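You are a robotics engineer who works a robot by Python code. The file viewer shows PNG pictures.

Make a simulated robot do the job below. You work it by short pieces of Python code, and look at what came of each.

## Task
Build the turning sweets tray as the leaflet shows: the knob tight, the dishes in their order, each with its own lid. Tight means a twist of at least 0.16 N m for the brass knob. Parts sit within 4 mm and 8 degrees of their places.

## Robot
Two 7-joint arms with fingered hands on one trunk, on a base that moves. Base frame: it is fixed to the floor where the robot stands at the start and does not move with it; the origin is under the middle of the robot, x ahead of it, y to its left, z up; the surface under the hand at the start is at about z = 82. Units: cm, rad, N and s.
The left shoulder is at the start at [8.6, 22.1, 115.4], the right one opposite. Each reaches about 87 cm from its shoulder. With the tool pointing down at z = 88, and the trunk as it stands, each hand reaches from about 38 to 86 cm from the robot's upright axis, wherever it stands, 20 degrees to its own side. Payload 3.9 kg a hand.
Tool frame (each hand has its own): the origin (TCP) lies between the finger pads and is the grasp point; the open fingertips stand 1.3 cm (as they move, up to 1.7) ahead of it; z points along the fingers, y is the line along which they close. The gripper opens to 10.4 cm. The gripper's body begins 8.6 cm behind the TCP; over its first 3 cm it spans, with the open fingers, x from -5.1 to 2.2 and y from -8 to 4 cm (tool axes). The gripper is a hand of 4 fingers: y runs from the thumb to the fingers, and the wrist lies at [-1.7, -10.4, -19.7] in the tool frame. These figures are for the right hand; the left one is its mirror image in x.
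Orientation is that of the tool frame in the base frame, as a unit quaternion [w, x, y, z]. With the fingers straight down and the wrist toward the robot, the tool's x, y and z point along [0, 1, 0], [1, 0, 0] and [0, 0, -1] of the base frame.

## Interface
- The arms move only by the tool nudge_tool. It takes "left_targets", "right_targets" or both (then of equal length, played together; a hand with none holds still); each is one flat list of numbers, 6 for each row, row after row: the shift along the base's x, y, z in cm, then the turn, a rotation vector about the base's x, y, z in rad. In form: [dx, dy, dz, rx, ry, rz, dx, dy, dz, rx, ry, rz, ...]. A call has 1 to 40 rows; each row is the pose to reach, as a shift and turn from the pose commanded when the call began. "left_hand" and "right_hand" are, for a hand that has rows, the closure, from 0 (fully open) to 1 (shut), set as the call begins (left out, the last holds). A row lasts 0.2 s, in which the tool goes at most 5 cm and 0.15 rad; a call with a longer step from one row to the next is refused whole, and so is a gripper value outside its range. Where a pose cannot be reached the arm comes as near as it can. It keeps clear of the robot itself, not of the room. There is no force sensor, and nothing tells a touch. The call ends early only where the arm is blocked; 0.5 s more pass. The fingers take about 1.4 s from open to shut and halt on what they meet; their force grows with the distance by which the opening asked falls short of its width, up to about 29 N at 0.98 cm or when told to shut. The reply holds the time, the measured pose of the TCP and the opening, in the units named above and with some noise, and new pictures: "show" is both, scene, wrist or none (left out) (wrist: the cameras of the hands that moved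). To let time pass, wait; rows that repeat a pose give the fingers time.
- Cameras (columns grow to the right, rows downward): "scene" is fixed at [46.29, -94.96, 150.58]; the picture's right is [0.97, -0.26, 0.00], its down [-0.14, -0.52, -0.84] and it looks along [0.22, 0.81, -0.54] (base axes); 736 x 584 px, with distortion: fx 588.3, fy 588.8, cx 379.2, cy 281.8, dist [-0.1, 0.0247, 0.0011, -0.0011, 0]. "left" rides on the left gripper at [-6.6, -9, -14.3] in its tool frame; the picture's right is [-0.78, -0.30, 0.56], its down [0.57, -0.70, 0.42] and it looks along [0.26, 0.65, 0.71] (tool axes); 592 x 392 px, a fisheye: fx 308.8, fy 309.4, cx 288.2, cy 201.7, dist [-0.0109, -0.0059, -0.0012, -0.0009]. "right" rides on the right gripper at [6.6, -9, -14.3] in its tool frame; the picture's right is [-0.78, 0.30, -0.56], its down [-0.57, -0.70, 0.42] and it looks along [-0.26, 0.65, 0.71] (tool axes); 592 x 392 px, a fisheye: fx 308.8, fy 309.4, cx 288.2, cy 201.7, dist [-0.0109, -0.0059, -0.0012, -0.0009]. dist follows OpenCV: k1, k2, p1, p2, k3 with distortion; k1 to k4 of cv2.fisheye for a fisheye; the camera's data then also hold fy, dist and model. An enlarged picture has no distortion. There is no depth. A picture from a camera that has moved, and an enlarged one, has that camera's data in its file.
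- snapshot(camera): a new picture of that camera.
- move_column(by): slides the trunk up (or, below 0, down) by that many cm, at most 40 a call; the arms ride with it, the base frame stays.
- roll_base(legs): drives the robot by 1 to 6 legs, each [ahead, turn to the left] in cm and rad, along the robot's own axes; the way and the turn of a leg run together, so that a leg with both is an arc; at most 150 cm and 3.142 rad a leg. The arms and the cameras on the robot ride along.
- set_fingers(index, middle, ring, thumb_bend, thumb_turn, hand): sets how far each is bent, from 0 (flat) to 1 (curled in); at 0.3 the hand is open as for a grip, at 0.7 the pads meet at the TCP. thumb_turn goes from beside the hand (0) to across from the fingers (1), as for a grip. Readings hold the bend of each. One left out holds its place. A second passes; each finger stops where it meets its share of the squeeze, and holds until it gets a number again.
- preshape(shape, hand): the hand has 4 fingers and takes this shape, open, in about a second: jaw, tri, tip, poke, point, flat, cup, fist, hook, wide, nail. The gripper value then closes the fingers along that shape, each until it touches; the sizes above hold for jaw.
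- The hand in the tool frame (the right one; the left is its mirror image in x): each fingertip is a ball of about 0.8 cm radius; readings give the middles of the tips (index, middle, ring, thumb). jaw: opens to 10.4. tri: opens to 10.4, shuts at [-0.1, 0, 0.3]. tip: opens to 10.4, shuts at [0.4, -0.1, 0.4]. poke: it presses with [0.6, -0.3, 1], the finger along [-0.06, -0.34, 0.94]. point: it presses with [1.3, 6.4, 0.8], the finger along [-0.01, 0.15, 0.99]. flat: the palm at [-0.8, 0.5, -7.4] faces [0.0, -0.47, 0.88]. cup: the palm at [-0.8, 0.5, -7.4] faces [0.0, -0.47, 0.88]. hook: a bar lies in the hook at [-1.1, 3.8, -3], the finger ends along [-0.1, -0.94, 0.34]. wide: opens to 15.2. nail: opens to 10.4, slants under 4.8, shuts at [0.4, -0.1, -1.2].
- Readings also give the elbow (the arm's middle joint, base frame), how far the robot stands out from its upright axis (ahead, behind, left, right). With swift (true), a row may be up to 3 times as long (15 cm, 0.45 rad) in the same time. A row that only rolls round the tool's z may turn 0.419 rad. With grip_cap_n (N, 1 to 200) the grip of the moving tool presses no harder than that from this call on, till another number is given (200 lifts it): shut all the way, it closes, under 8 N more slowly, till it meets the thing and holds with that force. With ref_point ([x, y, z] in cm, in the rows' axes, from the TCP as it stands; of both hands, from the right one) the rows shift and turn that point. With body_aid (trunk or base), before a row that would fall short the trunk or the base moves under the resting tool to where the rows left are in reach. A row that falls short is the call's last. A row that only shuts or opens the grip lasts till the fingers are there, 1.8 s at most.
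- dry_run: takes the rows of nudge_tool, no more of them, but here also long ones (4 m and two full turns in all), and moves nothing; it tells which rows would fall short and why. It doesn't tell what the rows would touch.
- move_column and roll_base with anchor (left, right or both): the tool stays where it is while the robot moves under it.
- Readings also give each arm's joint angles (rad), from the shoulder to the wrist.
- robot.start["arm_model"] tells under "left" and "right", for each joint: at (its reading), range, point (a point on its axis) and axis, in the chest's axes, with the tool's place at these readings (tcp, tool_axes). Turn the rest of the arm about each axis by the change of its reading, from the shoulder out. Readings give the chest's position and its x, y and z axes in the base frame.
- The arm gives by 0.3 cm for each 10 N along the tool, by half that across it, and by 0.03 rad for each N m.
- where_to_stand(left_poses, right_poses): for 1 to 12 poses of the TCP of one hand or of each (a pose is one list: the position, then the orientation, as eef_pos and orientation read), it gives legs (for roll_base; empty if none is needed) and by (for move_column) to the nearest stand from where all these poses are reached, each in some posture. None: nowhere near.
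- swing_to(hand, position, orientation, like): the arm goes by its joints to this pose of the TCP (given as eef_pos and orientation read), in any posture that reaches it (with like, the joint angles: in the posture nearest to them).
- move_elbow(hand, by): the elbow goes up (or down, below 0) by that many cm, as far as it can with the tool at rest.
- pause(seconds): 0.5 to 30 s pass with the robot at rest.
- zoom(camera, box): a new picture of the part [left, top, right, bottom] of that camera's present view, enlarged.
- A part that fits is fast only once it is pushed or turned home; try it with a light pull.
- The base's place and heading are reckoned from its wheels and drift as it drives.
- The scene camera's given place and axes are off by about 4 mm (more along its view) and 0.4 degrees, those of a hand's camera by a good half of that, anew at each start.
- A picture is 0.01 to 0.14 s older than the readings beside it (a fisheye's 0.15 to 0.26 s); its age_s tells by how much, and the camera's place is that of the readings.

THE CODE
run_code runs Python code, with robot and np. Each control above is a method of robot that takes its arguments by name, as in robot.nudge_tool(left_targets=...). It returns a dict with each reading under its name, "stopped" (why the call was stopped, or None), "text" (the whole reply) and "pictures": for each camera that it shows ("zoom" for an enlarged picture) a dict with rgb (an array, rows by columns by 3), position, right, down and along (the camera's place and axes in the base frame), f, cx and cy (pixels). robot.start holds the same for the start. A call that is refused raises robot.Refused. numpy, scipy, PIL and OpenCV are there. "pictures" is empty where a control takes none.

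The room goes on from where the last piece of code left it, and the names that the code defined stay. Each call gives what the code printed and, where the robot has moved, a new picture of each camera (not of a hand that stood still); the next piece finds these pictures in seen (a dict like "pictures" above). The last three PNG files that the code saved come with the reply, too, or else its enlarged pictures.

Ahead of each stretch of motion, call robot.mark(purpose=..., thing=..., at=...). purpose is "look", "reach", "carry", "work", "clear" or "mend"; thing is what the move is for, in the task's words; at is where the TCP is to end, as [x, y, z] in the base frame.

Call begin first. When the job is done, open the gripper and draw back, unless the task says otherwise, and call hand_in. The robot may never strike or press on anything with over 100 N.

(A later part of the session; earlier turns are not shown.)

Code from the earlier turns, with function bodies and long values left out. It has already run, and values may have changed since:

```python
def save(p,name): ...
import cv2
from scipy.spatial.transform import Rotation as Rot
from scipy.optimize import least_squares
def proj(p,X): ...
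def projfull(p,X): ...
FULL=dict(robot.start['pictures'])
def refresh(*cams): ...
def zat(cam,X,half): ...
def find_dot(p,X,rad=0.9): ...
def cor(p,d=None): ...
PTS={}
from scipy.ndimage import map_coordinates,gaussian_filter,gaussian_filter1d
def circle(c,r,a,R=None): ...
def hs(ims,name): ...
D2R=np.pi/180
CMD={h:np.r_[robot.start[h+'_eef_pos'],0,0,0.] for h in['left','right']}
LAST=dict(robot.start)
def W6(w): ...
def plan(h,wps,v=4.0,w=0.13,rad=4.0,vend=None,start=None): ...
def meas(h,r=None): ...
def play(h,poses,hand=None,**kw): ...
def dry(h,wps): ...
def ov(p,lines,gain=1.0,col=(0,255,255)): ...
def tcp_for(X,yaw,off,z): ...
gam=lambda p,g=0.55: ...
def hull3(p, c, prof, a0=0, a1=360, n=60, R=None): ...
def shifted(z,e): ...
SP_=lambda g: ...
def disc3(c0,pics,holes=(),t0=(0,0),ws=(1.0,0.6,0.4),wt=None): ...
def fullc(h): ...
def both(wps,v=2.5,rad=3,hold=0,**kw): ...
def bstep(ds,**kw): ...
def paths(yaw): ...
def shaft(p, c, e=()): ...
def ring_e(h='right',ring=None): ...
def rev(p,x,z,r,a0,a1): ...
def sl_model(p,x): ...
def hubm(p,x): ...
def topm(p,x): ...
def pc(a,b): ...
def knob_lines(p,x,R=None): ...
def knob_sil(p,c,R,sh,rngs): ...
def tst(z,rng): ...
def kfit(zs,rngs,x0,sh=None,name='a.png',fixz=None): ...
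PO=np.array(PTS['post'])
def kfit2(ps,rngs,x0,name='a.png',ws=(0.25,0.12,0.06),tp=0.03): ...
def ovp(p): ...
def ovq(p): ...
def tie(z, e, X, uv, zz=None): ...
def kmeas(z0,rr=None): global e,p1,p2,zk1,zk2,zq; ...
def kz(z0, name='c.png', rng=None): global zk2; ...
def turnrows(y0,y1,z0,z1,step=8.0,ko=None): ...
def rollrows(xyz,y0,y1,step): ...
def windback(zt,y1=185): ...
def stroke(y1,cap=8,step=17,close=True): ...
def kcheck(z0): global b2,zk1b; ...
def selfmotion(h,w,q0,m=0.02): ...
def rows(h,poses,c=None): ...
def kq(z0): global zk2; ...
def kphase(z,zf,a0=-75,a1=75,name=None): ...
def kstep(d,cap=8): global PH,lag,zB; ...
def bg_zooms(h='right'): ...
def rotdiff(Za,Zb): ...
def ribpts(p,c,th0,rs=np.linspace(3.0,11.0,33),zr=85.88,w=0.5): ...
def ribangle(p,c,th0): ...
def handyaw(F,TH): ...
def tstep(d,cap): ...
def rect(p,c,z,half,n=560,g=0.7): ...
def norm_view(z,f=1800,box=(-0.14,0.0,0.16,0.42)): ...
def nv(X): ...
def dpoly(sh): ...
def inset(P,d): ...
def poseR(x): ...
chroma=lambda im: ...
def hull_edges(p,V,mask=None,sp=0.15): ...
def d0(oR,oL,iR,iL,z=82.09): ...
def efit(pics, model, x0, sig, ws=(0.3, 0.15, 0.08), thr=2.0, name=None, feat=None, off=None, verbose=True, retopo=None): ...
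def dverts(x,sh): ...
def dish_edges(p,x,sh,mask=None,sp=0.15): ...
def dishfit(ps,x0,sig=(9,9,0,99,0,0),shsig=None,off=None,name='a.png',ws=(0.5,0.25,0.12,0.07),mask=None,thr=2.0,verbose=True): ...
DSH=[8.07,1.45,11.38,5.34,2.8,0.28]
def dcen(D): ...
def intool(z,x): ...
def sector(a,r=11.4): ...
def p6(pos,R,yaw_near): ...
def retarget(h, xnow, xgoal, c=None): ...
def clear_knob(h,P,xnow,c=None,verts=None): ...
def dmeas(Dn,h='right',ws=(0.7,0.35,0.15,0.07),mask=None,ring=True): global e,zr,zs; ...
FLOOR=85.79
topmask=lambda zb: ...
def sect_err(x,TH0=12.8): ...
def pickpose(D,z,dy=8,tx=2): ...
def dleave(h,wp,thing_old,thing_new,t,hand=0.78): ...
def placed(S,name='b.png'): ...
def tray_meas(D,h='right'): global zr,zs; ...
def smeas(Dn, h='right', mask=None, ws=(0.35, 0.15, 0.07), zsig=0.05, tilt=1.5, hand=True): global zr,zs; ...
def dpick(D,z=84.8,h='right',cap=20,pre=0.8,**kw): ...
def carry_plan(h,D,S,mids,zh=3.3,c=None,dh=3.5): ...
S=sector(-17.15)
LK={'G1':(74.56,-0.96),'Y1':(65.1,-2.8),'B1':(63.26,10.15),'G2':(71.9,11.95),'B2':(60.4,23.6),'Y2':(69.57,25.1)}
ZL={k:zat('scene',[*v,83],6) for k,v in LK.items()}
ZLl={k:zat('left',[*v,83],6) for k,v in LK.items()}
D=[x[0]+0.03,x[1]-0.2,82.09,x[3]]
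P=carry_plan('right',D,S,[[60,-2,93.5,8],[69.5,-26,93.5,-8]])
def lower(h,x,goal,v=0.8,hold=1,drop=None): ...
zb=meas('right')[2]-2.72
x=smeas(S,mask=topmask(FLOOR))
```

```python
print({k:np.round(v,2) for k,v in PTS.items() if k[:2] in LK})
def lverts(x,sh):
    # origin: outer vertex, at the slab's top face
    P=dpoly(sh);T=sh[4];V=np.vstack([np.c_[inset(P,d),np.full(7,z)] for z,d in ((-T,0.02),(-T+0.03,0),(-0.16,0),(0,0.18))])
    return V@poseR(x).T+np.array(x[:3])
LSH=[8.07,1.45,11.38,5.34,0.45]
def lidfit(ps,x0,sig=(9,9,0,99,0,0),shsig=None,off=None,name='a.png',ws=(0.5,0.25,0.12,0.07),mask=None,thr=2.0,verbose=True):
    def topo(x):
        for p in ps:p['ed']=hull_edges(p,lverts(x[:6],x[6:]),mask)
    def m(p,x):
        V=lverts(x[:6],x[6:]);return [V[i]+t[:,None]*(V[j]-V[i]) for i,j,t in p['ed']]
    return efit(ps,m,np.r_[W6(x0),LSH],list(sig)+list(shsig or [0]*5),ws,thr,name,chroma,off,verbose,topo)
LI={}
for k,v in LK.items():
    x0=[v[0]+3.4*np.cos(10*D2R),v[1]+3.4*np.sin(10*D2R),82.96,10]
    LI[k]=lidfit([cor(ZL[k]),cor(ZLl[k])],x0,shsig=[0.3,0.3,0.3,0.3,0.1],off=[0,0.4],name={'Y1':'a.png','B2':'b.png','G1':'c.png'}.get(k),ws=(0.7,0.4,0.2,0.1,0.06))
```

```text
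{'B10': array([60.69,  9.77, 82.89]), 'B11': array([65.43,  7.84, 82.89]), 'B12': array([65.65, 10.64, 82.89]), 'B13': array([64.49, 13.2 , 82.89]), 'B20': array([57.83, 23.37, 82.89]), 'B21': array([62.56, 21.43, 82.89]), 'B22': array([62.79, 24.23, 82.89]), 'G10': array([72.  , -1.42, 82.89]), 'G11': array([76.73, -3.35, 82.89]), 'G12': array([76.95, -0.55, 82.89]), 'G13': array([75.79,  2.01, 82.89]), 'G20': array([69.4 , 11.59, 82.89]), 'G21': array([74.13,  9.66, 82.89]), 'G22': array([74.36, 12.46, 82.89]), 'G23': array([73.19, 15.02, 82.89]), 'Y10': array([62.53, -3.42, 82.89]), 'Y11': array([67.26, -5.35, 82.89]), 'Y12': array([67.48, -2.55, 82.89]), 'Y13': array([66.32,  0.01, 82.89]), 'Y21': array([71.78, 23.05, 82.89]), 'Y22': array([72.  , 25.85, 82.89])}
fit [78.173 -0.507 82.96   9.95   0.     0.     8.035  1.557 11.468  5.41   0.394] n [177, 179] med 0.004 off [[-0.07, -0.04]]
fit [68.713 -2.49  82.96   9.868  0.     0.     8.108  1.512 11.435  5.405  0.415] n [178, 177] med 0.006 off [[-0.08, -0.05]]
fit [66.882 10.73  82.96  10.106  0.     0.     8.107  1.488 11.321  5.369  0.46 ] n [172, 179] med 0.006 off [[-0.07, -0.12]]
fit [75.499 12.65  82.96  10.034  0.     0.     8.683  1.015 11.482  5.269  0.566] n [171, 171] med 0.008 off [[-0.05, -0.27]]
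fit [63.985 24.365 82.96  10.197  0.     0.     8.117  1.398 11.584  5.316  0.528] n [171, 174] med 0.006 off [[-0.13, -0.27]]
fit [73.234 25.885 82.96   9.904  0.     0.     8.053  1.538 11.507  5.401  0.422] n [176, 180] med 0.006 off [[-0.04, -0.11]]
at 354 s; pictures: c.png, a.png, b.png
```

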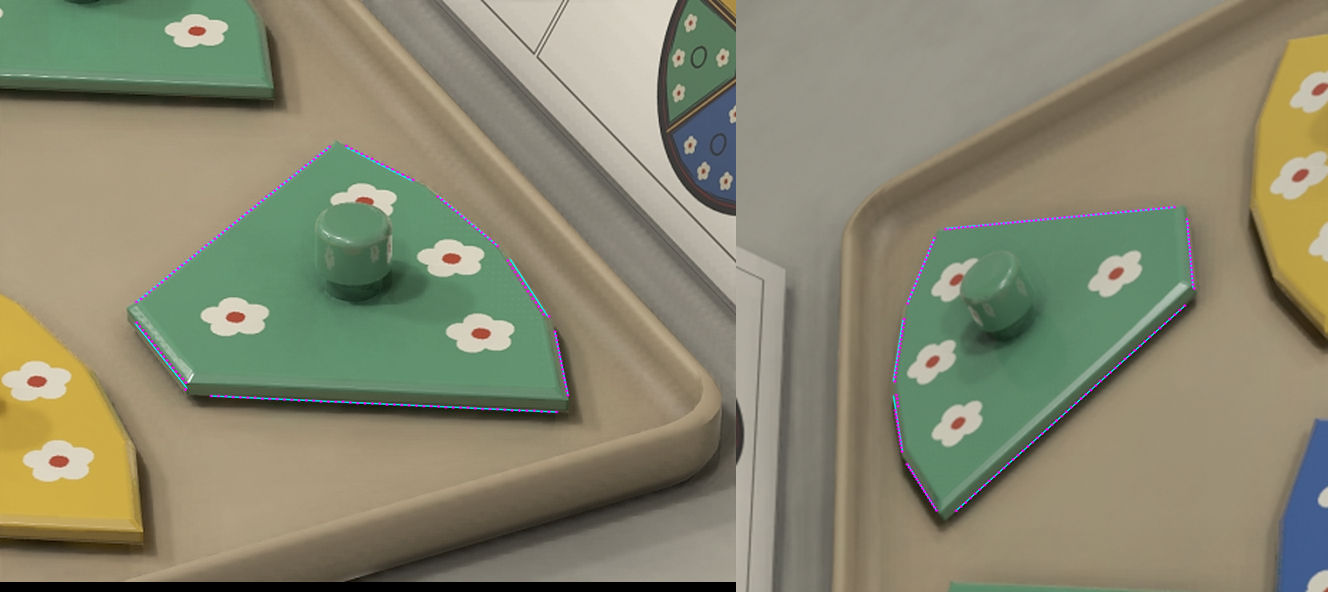

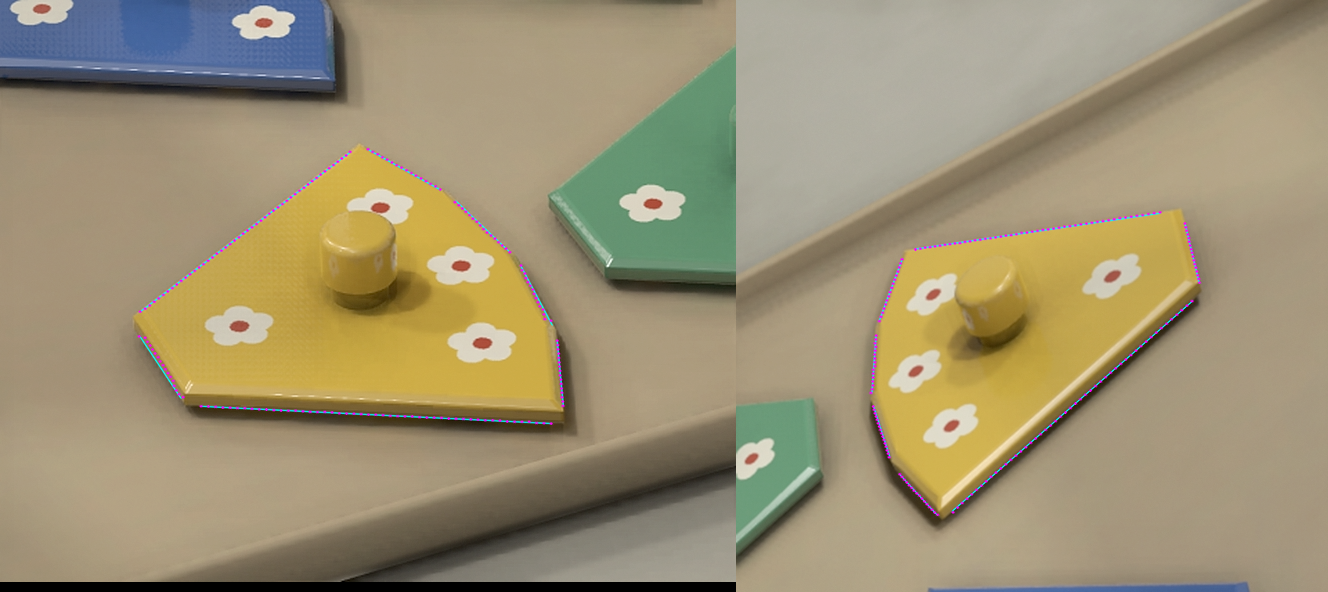

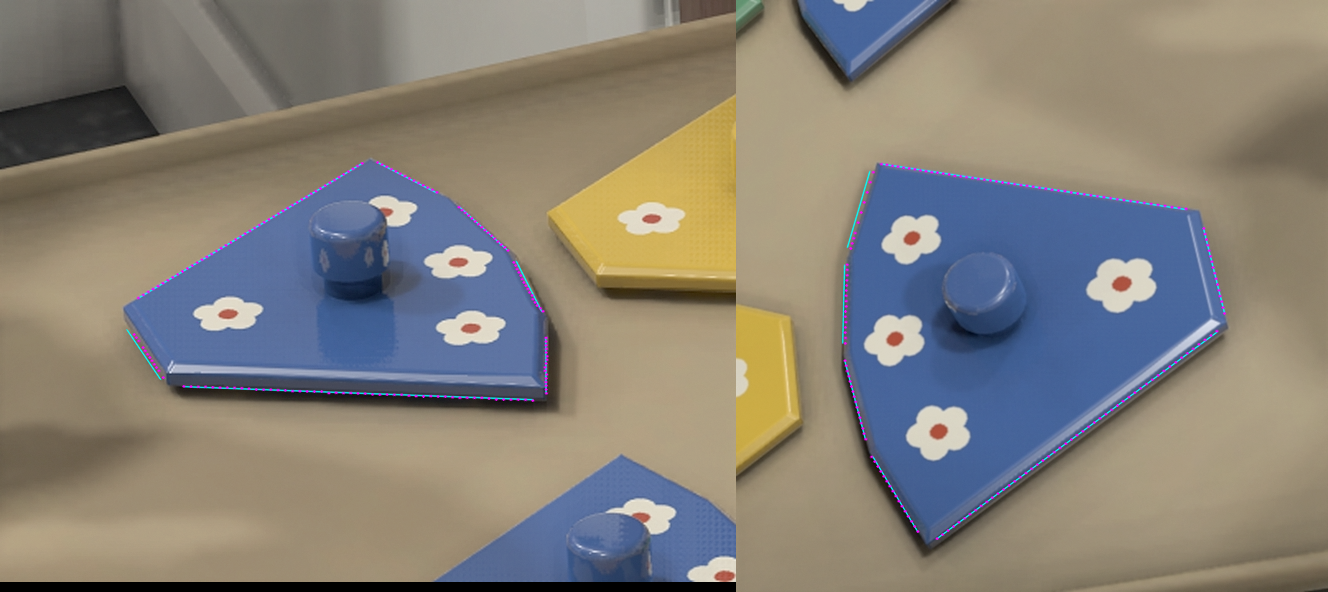

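```python
LSH=[8.08,1.47,11.4,5.36,0.43];LZ=82.89
DOT=np.array([[-6.27,0,0],[-1.94,-2.72,0],[-1.24,0,0],[-1.94,2.72,0]])
def dots_in(p,x,rad=0.9):
    X=DOT@poseR(x).T+np.array(x[:3]);out=[]
    for i,q in enumerate(X):
        f=find_dot(p,q,rad)
        if f is not None and f[1]>0.085:out.append((i,f[0],f[1]))
    return out
for k in LK:
    p=cor(ZL[k]);x=W6(LI[k][:6]);x[2]=LZ
    O=dots_in(p,x)
    s=least_squares(lambda v:np.concatenate([proj(p,DOT[i]@poseR(W6([0,0,0,v[2]])).T+[v[0],v[1],LZ])-u for i,u,a in O]),[x[0],x[1],x[3]])
    xd=[s.x[0],s.x[1],LZ,s.x[2]];xo=lidfit([p],xd,name=None,ws=(0.2,0.1,0.06),verbose=False)
    print(k,np.round(xd,2),[(i,round(a,3)) for i,u,a in O],np.round(abs(s.fun).max(),2),'outline-dots',((xo[:3]-xd[:3])@poseR(xo)).round(3),round(xo[3]-xd[3],2));LI[k]=xd
def lknob(p,c,r,h0,h1):return [hull3(p,c,[(h0,r-0.08),(h0+0.08,r),(h1-0.15,r),(h1,r-0.15)],a0,a1,25) for a0,a1 in ((5,175),(185,355))]
for k in ('Y1','B2','G1','Y2'):
    x=LI[k];p=cor(ZL[k]);R=poseR(W6(x))
    m=lambda p,v:lknob(p,np.array(x[:3])+R@[v[0],0,0],v[1],v[2],v[3])
    efit([p],m,[-3.5,0.75,0.5,1.65],[1,0.1,0.2,0.2],ws=(0.25,0.12,0.06),thr=1.2,name='a.png' if k=='B2' else 'b.png' if k=='Y1' else None)
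```

```text
G1 [78.18 -0.32 82.89  9.95] [(0, np.float64(0.112)), (1, np.float64(0.111)), (2, np.float64(0.111))] 0.14 outline-dots [-0.025 -0.056  0.   ] -0.02
Y1 [68.7  -2.33 82.89  9.97] [(0, np.float64(0.106)), (1, np.float64(0.111)), (2, np.float64(0.112)), (3, np.float64(0.111))] 0.28 outline-dots [-0.002 -0.029  0.   ] 0.24
B1 [66.87 10.85 82.89  9.92] [(0, np.float64(0.103)), (1, np.float64(0.106)), (2, np.float64(0.104))] 0.12 outline-dots [0.032 0.024 0.   ] 0.34
G2 [75.58 12.7  82.89  9.97] [(0, np.float64(0.11)), (1, np.float64(0.108)), (2, np.float64(0.109))] 0.1 outline-dots [-0.047 -0.052  0.   ] -0.05
B2 [64.02 24.44 82.89  9.96] [(0, np.float64(0.1)), (1, np.float64(0.099)), (2, np.float64(0.097))] 0.11 outline-dots [-0.007 -0.014  0.   ] 0.11
Y2 [73.23 26.07 82.89  9.93] [(0, np.float64(0.098)), (1, np.float64(0.108)), (2, np.float64(0.108))] 0.18 outline-dots [ 0.009 -0.032  0.   ] 0.1
fit [-3.546  0.785  0.466  1.682] n [50] med 0.007 off []
fit [-3.567  0.783  0.484  1.699] n [49] med 0.007 off []
fit [-3.55   0.797  0.482  1.671] n [50] med 0.006 off []
fit [-3.536  0.771  0.474  1.685] n [50] med 0.008 off []
at 354 s; pictures: b.png, a.png
```

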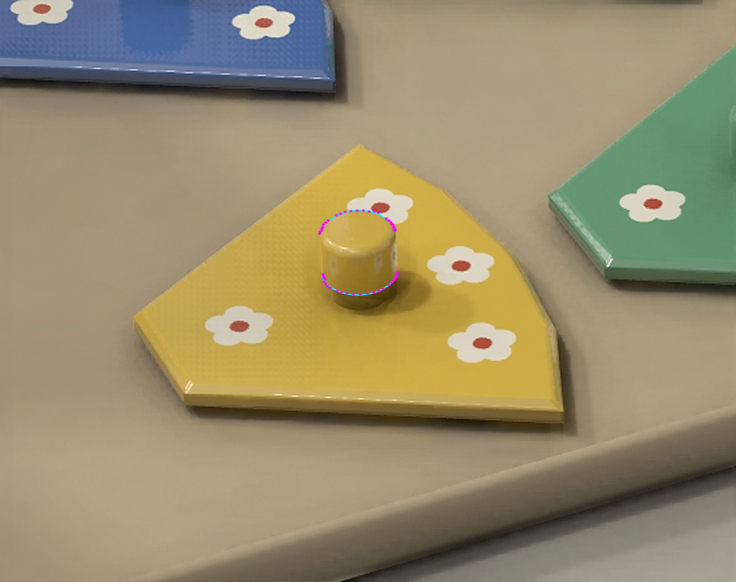

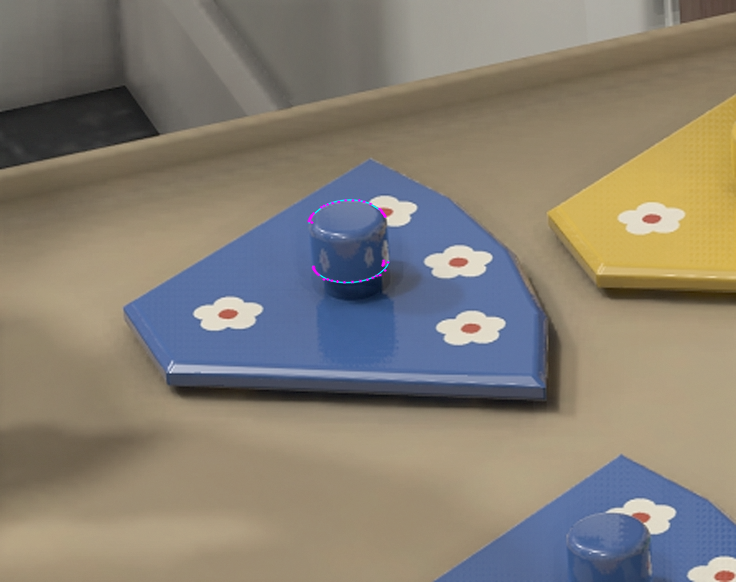

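```python
def lk(x):return np.array(x[:3])+poseR(W6(x[:6]))@[-3.55,0,0]
LO=(-0.2,0.05)
def lpick(x,yaw,z,h='right'):
    return tcp_for(lk(x),yaw,LO if h=='right' else (-LO[0],LO[1]),z)+[0,0]
c=CMD['right'].copy();L=LI['Y1'];t=lpick(L,25,87.8)
wp=[[c[0],c[1],91.5,c[3],c[4],c[5]],[c[0],c[1]+6,93.5,c[3]+4,1,0],[t[0],t[1]-2,91,t[3]-2,0,0],t]
dry('right',wp+[lpick(L,25,84.7)])
dleave('right',wp,'green dish','yellow lid',lpick(L,25,84.7),hand=0.7)
refresh('scene','right')
DP={}
for a in (-77.2,-137.2,162.8,102.8,42.8,-17.2):DP[a]=placed(sector(a),None)[:6]
ztt=zat('scene',[55.9,-33.16,87],13);save(ztt,'b.png')
zs=zat('scene',lk(L),5.5);zr=zat('right',lk(L),5.5)
hs([ov(cor(z),[np.vstack([lverts(W6(L),LSH)[14:21],lverts(W6(L),LSH)[14:15]])]+lknob(cor(z),lk(L),0.785,0.48,1.68)) for z in (zs,zr)],'a.png')
```

```text
[np.float64(65.074211207163), np.float64(-2.7820323709897385), 84.7, 25, 0, 0] every row is in reach
right t 355.7 cmd [ 66.77 -35.87  88.38  -5.4    2.76   0.82] err [ 0.11 -0.14 -0.04 -0.12 -0.29  0.04] w 3.06 stop None
   ["right joints allow a turn about the tool's z of: [2.094, -1.396]"]
12
right t 358.6 cmd [65.07 -2.78 87.8  25.    0.    0.  ] err [ 0.11  0.11  0.04  0.16 -0.12 -0.19] w 3.16 stop None
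   ["right joints allow a turn about the tool's z of: [2.094, -1.571]"]
sector -77.2: radial -0.04 side 0.06 dz 0.00 turn 0.2
sector -137.2: radial 0.06 side -0.09 dz 0.00 turn -0.2
sector 162.8: radial -0.05 side -0.04 dz 0.00 turn -0.8
sector 102.8: radial 0.12 side 0.10 dz 0.00 turn 0.8
sector 42.8: radial -0.03 side 0.04 dz 0.00 turn -0.2
sector -17.2: radial 0.05 side 0.06 dz 0.00 turn 0.1
at 359 s; pictures: scene, right, b.png, a.png
```

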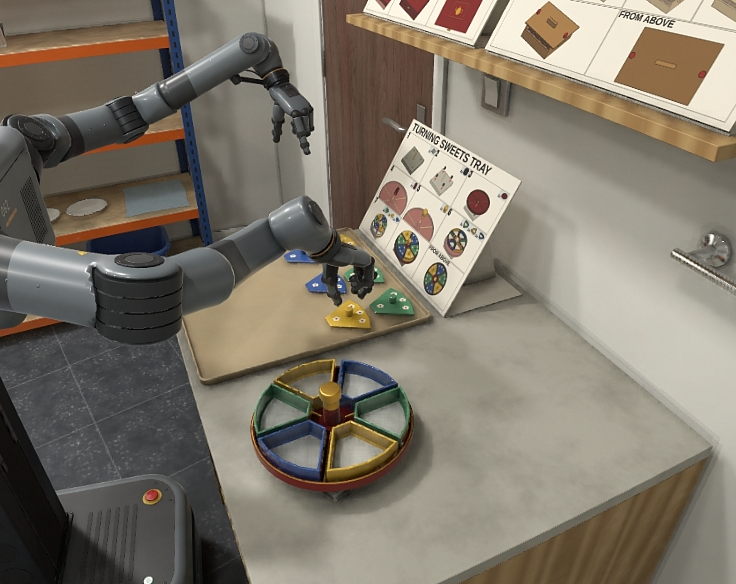

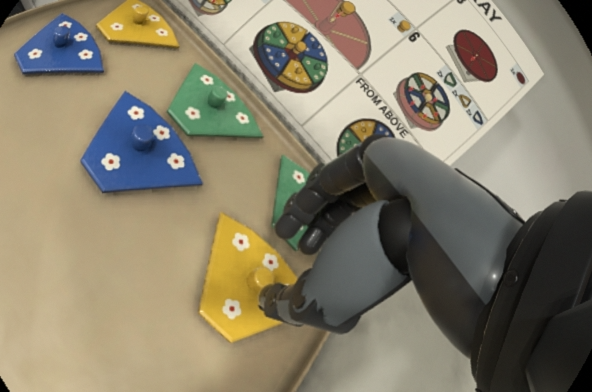

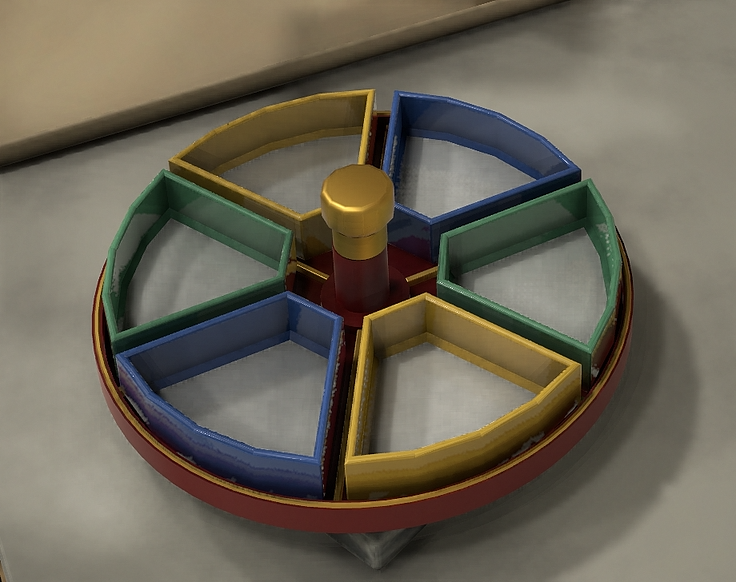

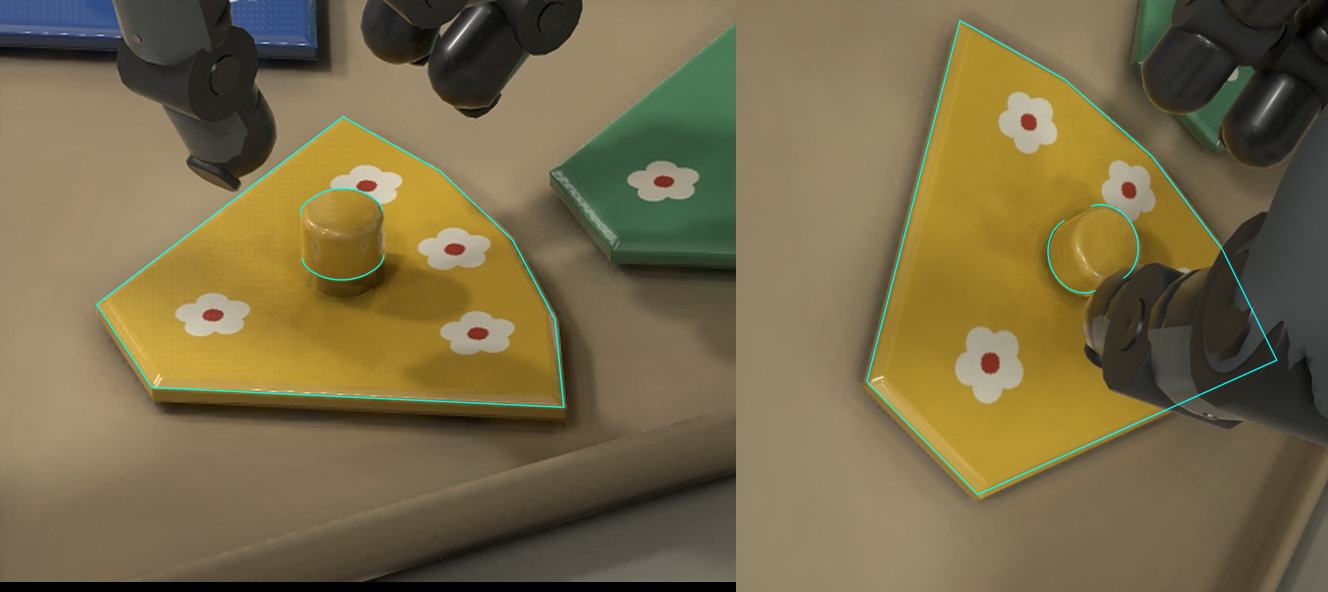

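```python
def lpose(pics,x0,sig=(9,9,0.3,99,8,8),off=None,rad=0.9,name='a.png',outline=False):
    x0=W6(x0);obs=[dots_in(p,x0,rad) for p in pics];off=off or [0]*len(pics);of=[i for i,o in enumerate(off) if o>0];sig=np.array(sig,float);fr=sig>0
    def un(v):
        x=x0.copy();x[fr]=v[:fr.sum()];O=np.zeros((len(pics),3));O[of]=v[fr.sum():].reshape(-1,3);return x,O
    def rs(v):
        x,O=un(v);X=DOT@poseR(x).T+x[:3];r=[]
        for n,(p,ob) in enumerate(zip(pics,obs)):
            for i,u,a in ob:s=p['f']/((X[i]-p['position'])@p['along']);r+=list((proj(p,X[i]-O[n])-u)/s/0.012)
        return np.r_[r,((x-x0)/np.where(fr,sig,1))[fr],(O[of]/np.array(off)[of][:,None]).ravel()]
    s=least_squares(rs,np.r_[x0[fr],np.zeros(3*len(of))],x_scale=0.1);x,O=un(s.x);nn=2*sum(len(o) for o in obs)
    print('lid',x.round(2),'dots',[[i for i,u,a in o] for o in obs],'rms',round(float(np.sqrt(np.mean(s.fun[:nn]**2))*0.012),3) if nn else None,'off',O[of].round(2).tolist())
    if name:
        V=lverts(x,LSH);hs([ov(gam(p,0.8),[np.vstack([V[14:21],V[14:15]])-O[n]]+[circle(q-O[n],0.19,np.linspace(0,6.3,16)) for q in DOT@poseR(x).T+x[:3]]) for n,p in enumerate(pics)],name)
    return x
def lgrab(L,yaw,z=84.7,h='right',cap=12,d=(0,0)):
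    t=lpick(L,yaw,z,h);t[0]+=d[0];t[1]+=d[1];P=plan(h,[t],v=1.5);play(h,list(P));play(h,[t],hand=1.0,grip_cap_n=cap);print(LAST[h+'_fingertips']);return t
t=lgrab(L,25,84.72,d=(-0.05,-0.05))
refresh('scene','right');zs=zat('scene',lk(L),5.5);zr=zat('right',lk(L),5.5)
x=lpose([cor(zs),cor(zr)],L,off=[0,0.2])
```

```text
right t 360.0 cmd [65.02 -2.83 84.72 25.    0.    0.  ] err [ 0.12 -0.02 -0.06  0.16 -0.12 -0.19] w 3.16 stop None
   ["right joints allow a turn about the tool's z of: [2.094, -1.571]"]
right t 361.5 cmd [65.02 -2.83 84.72 25.    0.    0.  ] err [ 0.12  0.01 -0.01  0.16 -0.12 -0.19] w 0.82 stop None
   ["right joints allow a turn about the tool's z of: [2.094, -1.571]"]
[[0.65, 0.92, 0.39], [-1.1, 1.22, 0.44], [-3.02, -0.67, -5.44], [0.02, -1.59, 0.3]]
lid [68.66 -2.47 82.94 10.04 -0.16 -0.04] dots [[0, 1], [0, 3]] rms 0.001 off [[-0.13, -0.0, -0.1]]
at 362 s; pictures: scene, right, a.png
```

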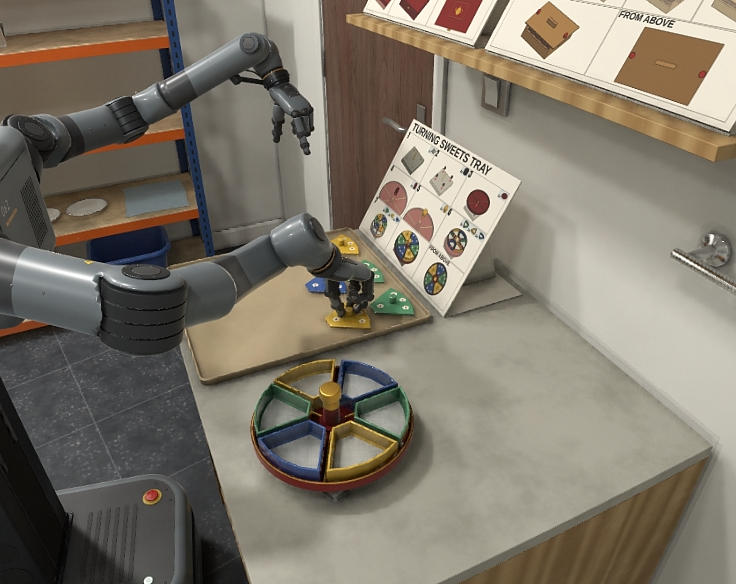

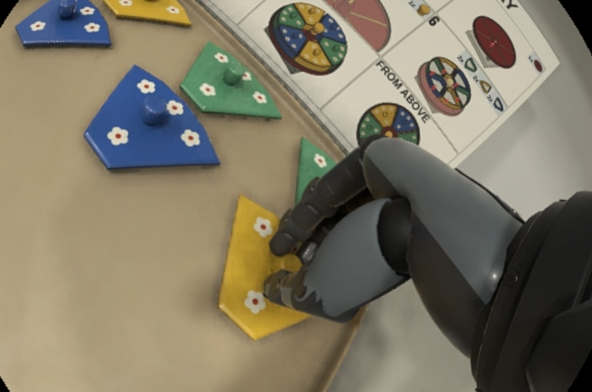

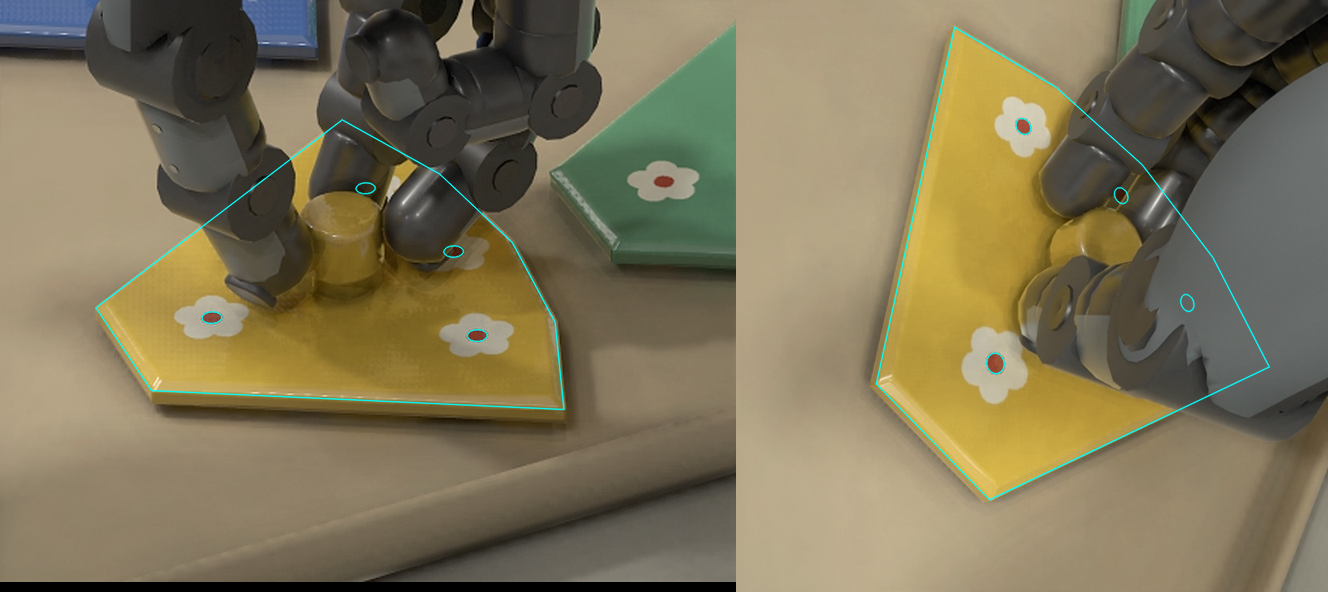

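```python
LTOP=FLOOR+2.8+0.43
def lgoal(a,dz):D=DP[a];return [D[0],D[1],LTOP+dz,D[3]]
def lcarry(h,xn,a,mids,dz=1.3,zh=96.8,v=3.8,dryonly=False):
    c=CMD[h].copy();G=retarget(h,xn,lgoal(a,dz));hi=G.copy();hi[2]=min(zh,95.0) if mids and mids[-1][2]<96 else zh;hi[:2]+=0.5*np.array([np.cos(a*D2R),np.sin(a*D2R)])
    wp=[[c[0],c[1],90,*c[3:]]]+[list(m)+[G[4],G[5]] for m in mids]+[hi,G]
    P=plan(h,wp,v=v,w=0.135,rad=4);V=lverts(W6(xn[:6]),LSH);V=np.vstack([V,V-[0,0,0.4]]);ck=clear_knob(h,P,xn,verts=V)
    tx=robot.dry_run(**{h+'_targets':rows(h,P)})['text'].split('\n')[0];print(len(P),'knob clearance',min(k[0] for k in ck),G.round(1),tx[:250])
    return P,(tx.startswith('every') and min(k[0] for k in ck)>1.2)
xn=[x[0],x[1],x[2],x[3],0,0];a=-77.2
P,ok=lcarry('right',xn,a,[[64,-20,96.8,-10]])
if ok:
    robot.mark(purpose='carry',thing='yellow lid',at=[float(P[-1][0]),float(P[-1][1]),90.8])
    play('right',list(P)+[P[-1]]*2)
    g=lgoal(a,1.3);refresh('scene','right');zs=zat('scene',lk(g),6);zr=zat('right',lk(g),6);zw=zat('right',[PO[0],PO[1],88.5],12)
    x=lpose([cor(zs),cor(zr)],g,off=[0,0.2]);print(np.round(g,2));save(zw,'b.png')
```

```text
16 knob clearance 1.2 [ 58.  -40.5  92.1 -62.    0.    0. ] every row is in reach
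at 362 s; pictures: scene
```

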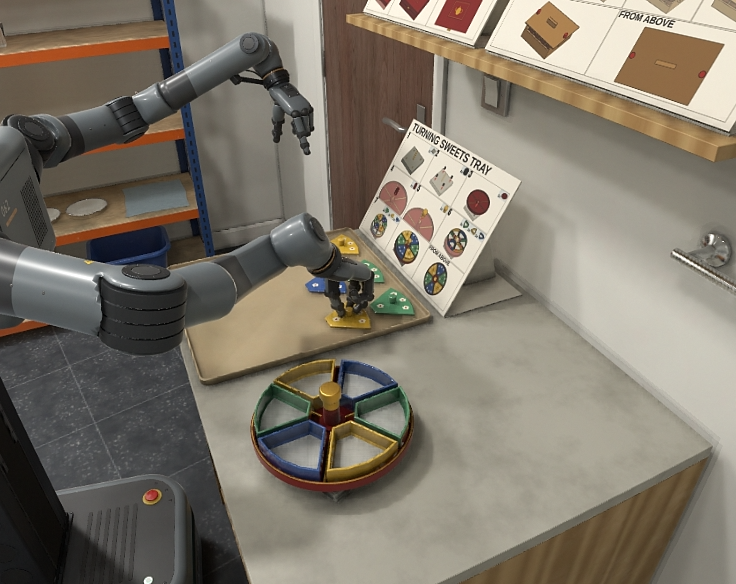

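```python
P,ok=lcarry('right',xn,a,[[64.5,-20,97.4,-10]],zh=97.4)
if ok:
    robot.mark(purpose='carry',thing='yellow lid',at=[float(P[-1][0]),float(P[-1][1]),90.8])
    play('right',list(P)+[P[-1]]*2)
    g=lgoal(a,1.3);refresh('scene','right');zs=zat('scene',lk(g),6);zr=zat('right',lk(g),6);zw=zat('right',lk(g),11)
    x=lpose([cor(zs),cor(zr)],g,off=[0,0.2]);print(np.round(g,2));save(zw,'b.png')
```

```text
16 knob clearance 1.6 [ 58.  -40.5  92.1 -62.    0.    0. ] every row is in reach
right t 365.3 cmd [ 57.98 -40.55  92.1  -62.     0.     0.  ] err [-0.01  0.09 -0.14 -0.46  0.    0.  ] w 0.77 stop None
   ["right joints allow a turn about the tool's z of: [1.396, -4.363]"]
lid [ 58.36 -44.46  90.29 -81.11   0.6   -1.56] dots [[1, 3], [0]] rms 0.0 off [[0.01, -0.01, 0.01]]
[ 58.53 -44.16  90.32 -76.96]
at 365 s; pictures: scene, right, a.png, b.png
```

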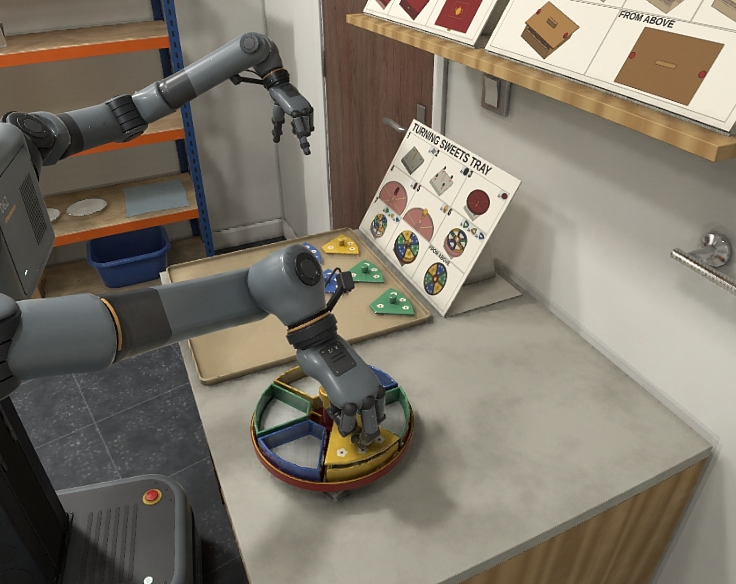

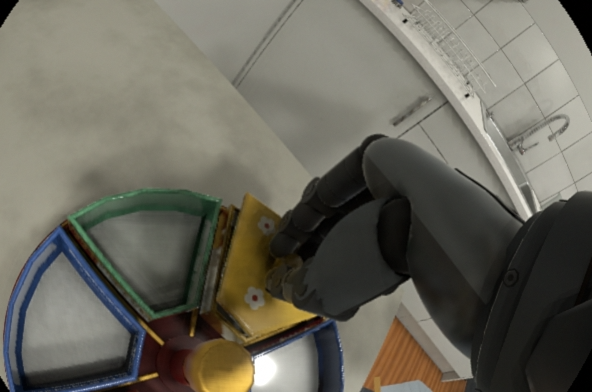

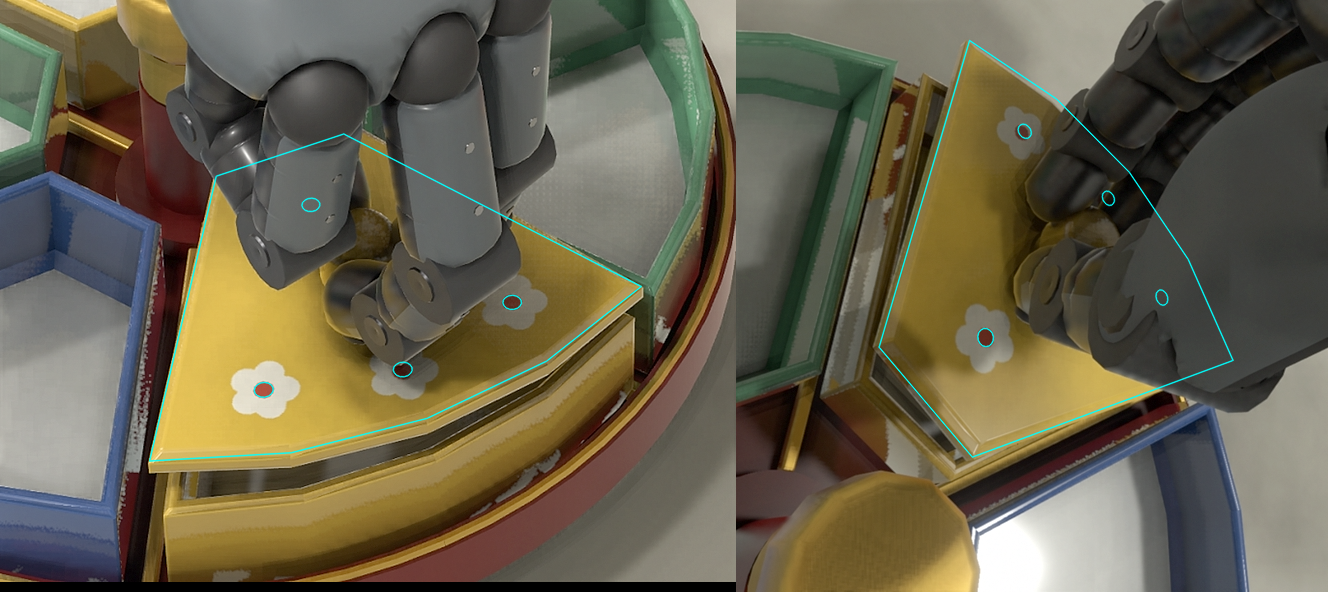

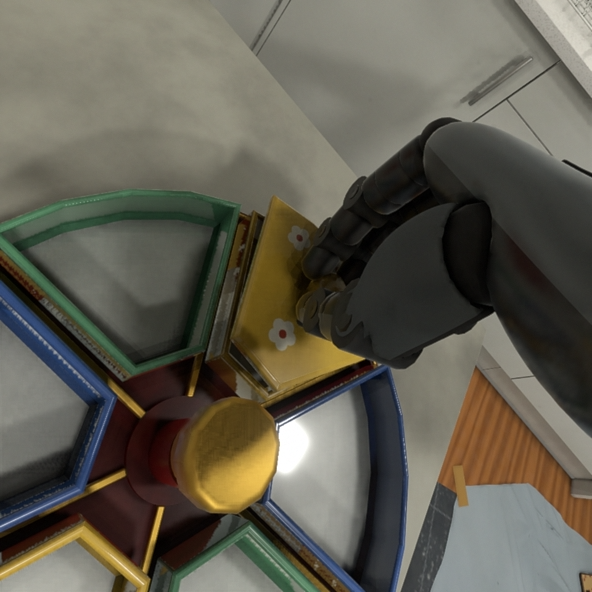

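```python
def dot2(p,X,R,rad=0.9):
    H,W=p['rgb'].shape[:2];g=np.arange(-rad,rad+1e-6,0.02);gx,gy=np.meshgrid(g,g)
    P=X+gx[...,None]*R[:,0]+gy[...,None]*R[:,1];u=proj(p,P).astype(np.float32)
    if u[len(g)//2,len(g)//2,0]<8 or u[len(g)//2,len(g)//2,1]<8 or u[len(g)//2,len(g)//2,0]>W-8 or u[len(g)//2,len(g)//2,1]>H-8:return None
    a=cv2.remap(p['rgb'],u[...,0],u[...,1],cv2.INTER_LINEAR).astype(float);f=gaussian_filter((a[...,0]-a[...,1])/(a[...,0]+a[...,1]+10),0.7)
    n,lab,st_,ce=cv2.connectedComponentsWithStats((f>0.165).astype(np.uint8));best=None
    for k in range(1,n):
        ar=st_[k,4]*0.0004;w,h=st_[k,2]*0.02,st_[k,3]*0.02
        if 0.075<ar<0.17 and 0.8<w/h<1.25 and ar/(w*h)>0.68:
            rr=np.hypot(gx-g[0]-ce[k][0]*0.02,gy-g[0]-ce[k][1]*0.02);ring=(rr>0.26)&(rr<0.33)
            if np.percentile(f[ring],90)<0.1:best=(proj(p,X+(g[0]+ce[k][0]*0.02)*R[:,0]+(g[0]+ce[k][1]*0.02)*R[:,1]),ar)
    return best
def dots_in(p,x,rad=0.9):
    R=poseR(W6(x[:6]));out=[]
    for i,q in enumerate(DOT@R.T+np.array(x[:3])):
        f=dot2(p,q,R,rad)
        if f is not None:out.append((i,f[0],f[1]))
    return out
LIDDED={}
def handpoly(h):
    # outline of the hand in normalised camera coordinates (from the full picture)
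    U=np.array([[262,300],[262,245],[285,195],[365,128],[420,135],[591,200],[591,391],[470,391],[470,345],[360,330],[320,335]],float)
    if h=='left':U[:,0]=2*288.2-U[:,0];U[:,0]=np.clip(U[:,0],0,591)
    return U
def vis_mask(h,occl):
    F=dict(FULL[h]);F['cam']=h;F=cor(F);hp=handpoly(h).astype(np.float32)
    kn=np.vstack([circle([PO[0],PO[1],z],r,np.linspace(0,6.3,16)) for z,r in ((86.3,1.5),(91,1.9),(93,1.9))])
    def mask(p,X):
        U=projfull(F,X);k=np.array([cv2.pointPolygonTest(hp,(float(u[0]),float(u[1])),False)<0 for u in U]);V=proj(p,X)
        for O in occl+[kn]:
            hl=cv2.convexHull(proj(p,O).astype(np.float32));k&=np.array([cv2.pointPolygonTest(hl,(float(u[0]),float(u[1])),True)<-5 for u in V])
        return k&(X[:,2]>FLOOR+2.2)&((X-p['position'])@p['along']>5)
    return mask
def static_e(z,xl,name='b.png',skip=()):
    h=z['cam'];p=cor(z);mk=vis_mask(h,[lverts(W6(xl[:6]),LSH)]);Ls=[];pts=[]
    for a,D in DP.items():
        if a in skip:continue
        if a in LIDDED:
            V=lverts(W6(LIDDED[a]),LSH);Ls+=[V[i]+t[:,None]*(V[j]-V[i]) for i,j,t in hull_edges(p,V,mk,0.2) if i>=14 and j>=14]
            X=DOT@poseR(W6(LIDDED[a])).T+LIDDED[a][:3]
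            for q in X[mk(p,X)]:Ls.append(circle(q,0.185,np.linspace(0,2*np.pi,14)[:-1]))
        else:
            V=dverts(W6(D),DSH);Ls+=[V[i]+t[:,None]*(V[j]-V[i]) for i,j,t in dish_edges(p,W6(D),DSH,mk,0.2)]
    o=p['position']
    m=lambda p,e:[Rot.from_rotvec(e[3:]*0.01).inv().apply(L-o-e[:3])+o for L in Ls]
    e=efit([p],m,np.zeros(6),[0.25,0.25,0.25,0.3,0.3,0.3],ws=(0.3,0.15,0.08),name=name,feat=chroma,thr=1.5);e=e.copy();e[3:]*=0.01;return e
e=static_e(zw,x)
x=lpose([cor(zs),shifted(zr,e)],x,off=[0,0.02],sig=(9,9,0.3,99,3,3))
```

```text
fit [ 0.004  0.093 -0.08  -0.142  0.153  0.222] n [215] med 0.017 off []
lid [ 58.38 -44.33  90.04 -81.17   0.76   1.02] dots [[1, 2, 3], [0, 3]] rms 0.006 off [[0.01, -0.0, 0.0]]
at 365 s; pictures: b.png, a.png
```

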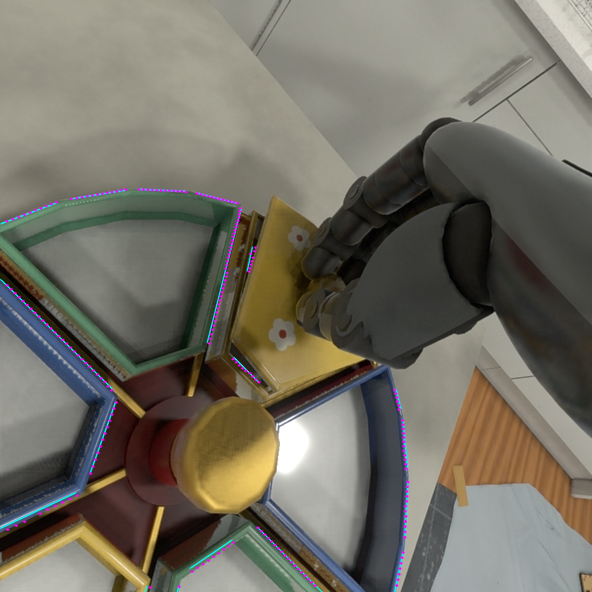

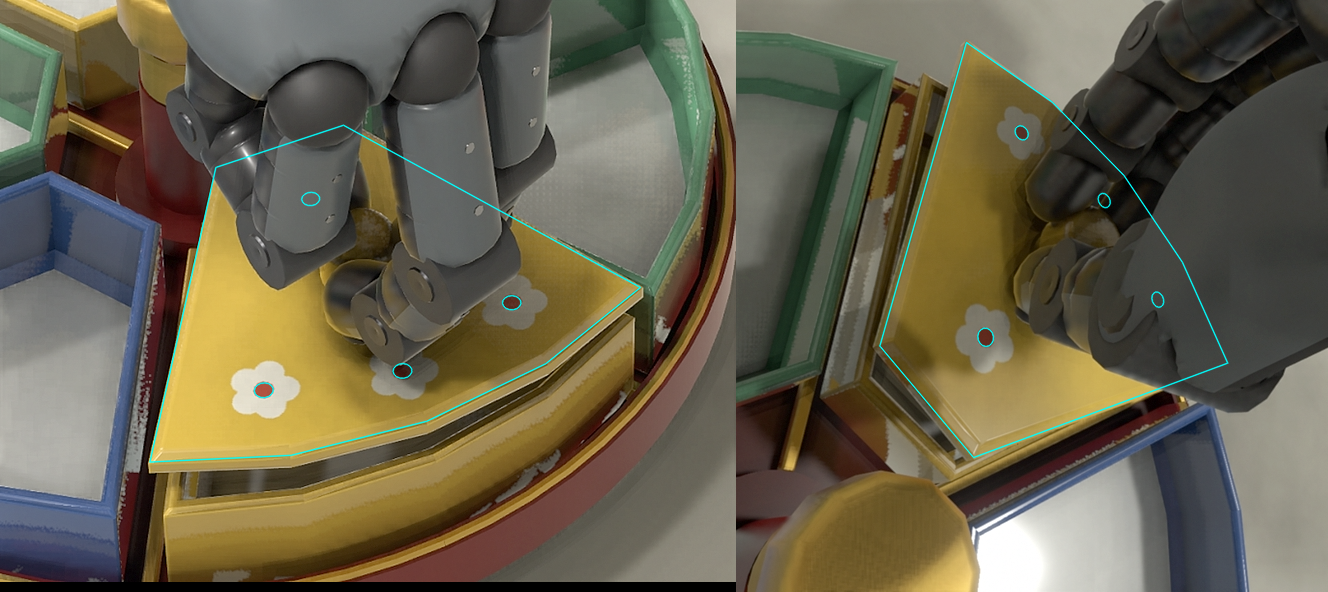

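```python
def lerr(x,a):
    D=W6(DP[a]);R=poseR(D);d=(lk(x)-(np.array([D[0],D[1],LTOP])+R@[-3.55,0,0]))@R
    print('lid vs dish: radial %.2f side %.2f dz %.2f turn %.1f tilt %.1f %.1f'%(*d,x[3]-D[3],x[4],x[5]));return d
def lmeas(h,g,a,tilt=3):
    global zs,zr,zw,e
    refresh('scene',h);zs=zat('scene',lk(g),6);zr=zat(h,lk(g),6);zw=zat(h,lk(g),11)
    e=static_e(zw,W6(g));x=lpose([cor(zs),shifted(zr,e)],g,off=[0,0.03],sig=(9,9,0.3,99,tilt,tilt));lerr(x,a);return x
lower('right',x,lgoal(a,0.55),v=0.6,hold=2,drop=0.15)
x=lmeas('right',lgoal(a,0.55),a)
```

```text
right t 366.6 cmd [ 57.87 -40.37  91.56 -57.79  -0.72  -1.05] err [ 0.04 -0.02 -0.07 -0.16 -0.12  0.22] w 0.73 stop None
   ["right joints allow a turn about the tool's z of: [1.396, -4.189]"]
fit [ 0.028  0.091 -0.051 -0.152  0.153  0.168] n [210] med 0.016 off []
lid [ 58.57 -44.21  89.6  -76.52   1.3    0.27] dots [[1, 2, 3], [0, 3]] rms 0.008 off [[0.02, 0.01, 0.01]]
lid vs dish: radial 0.06 side -0.00 dz 0.60 turn 0.4 tilt 1.3 0.3
at 367 s; pictures: scene, right, b.png, a.png
```

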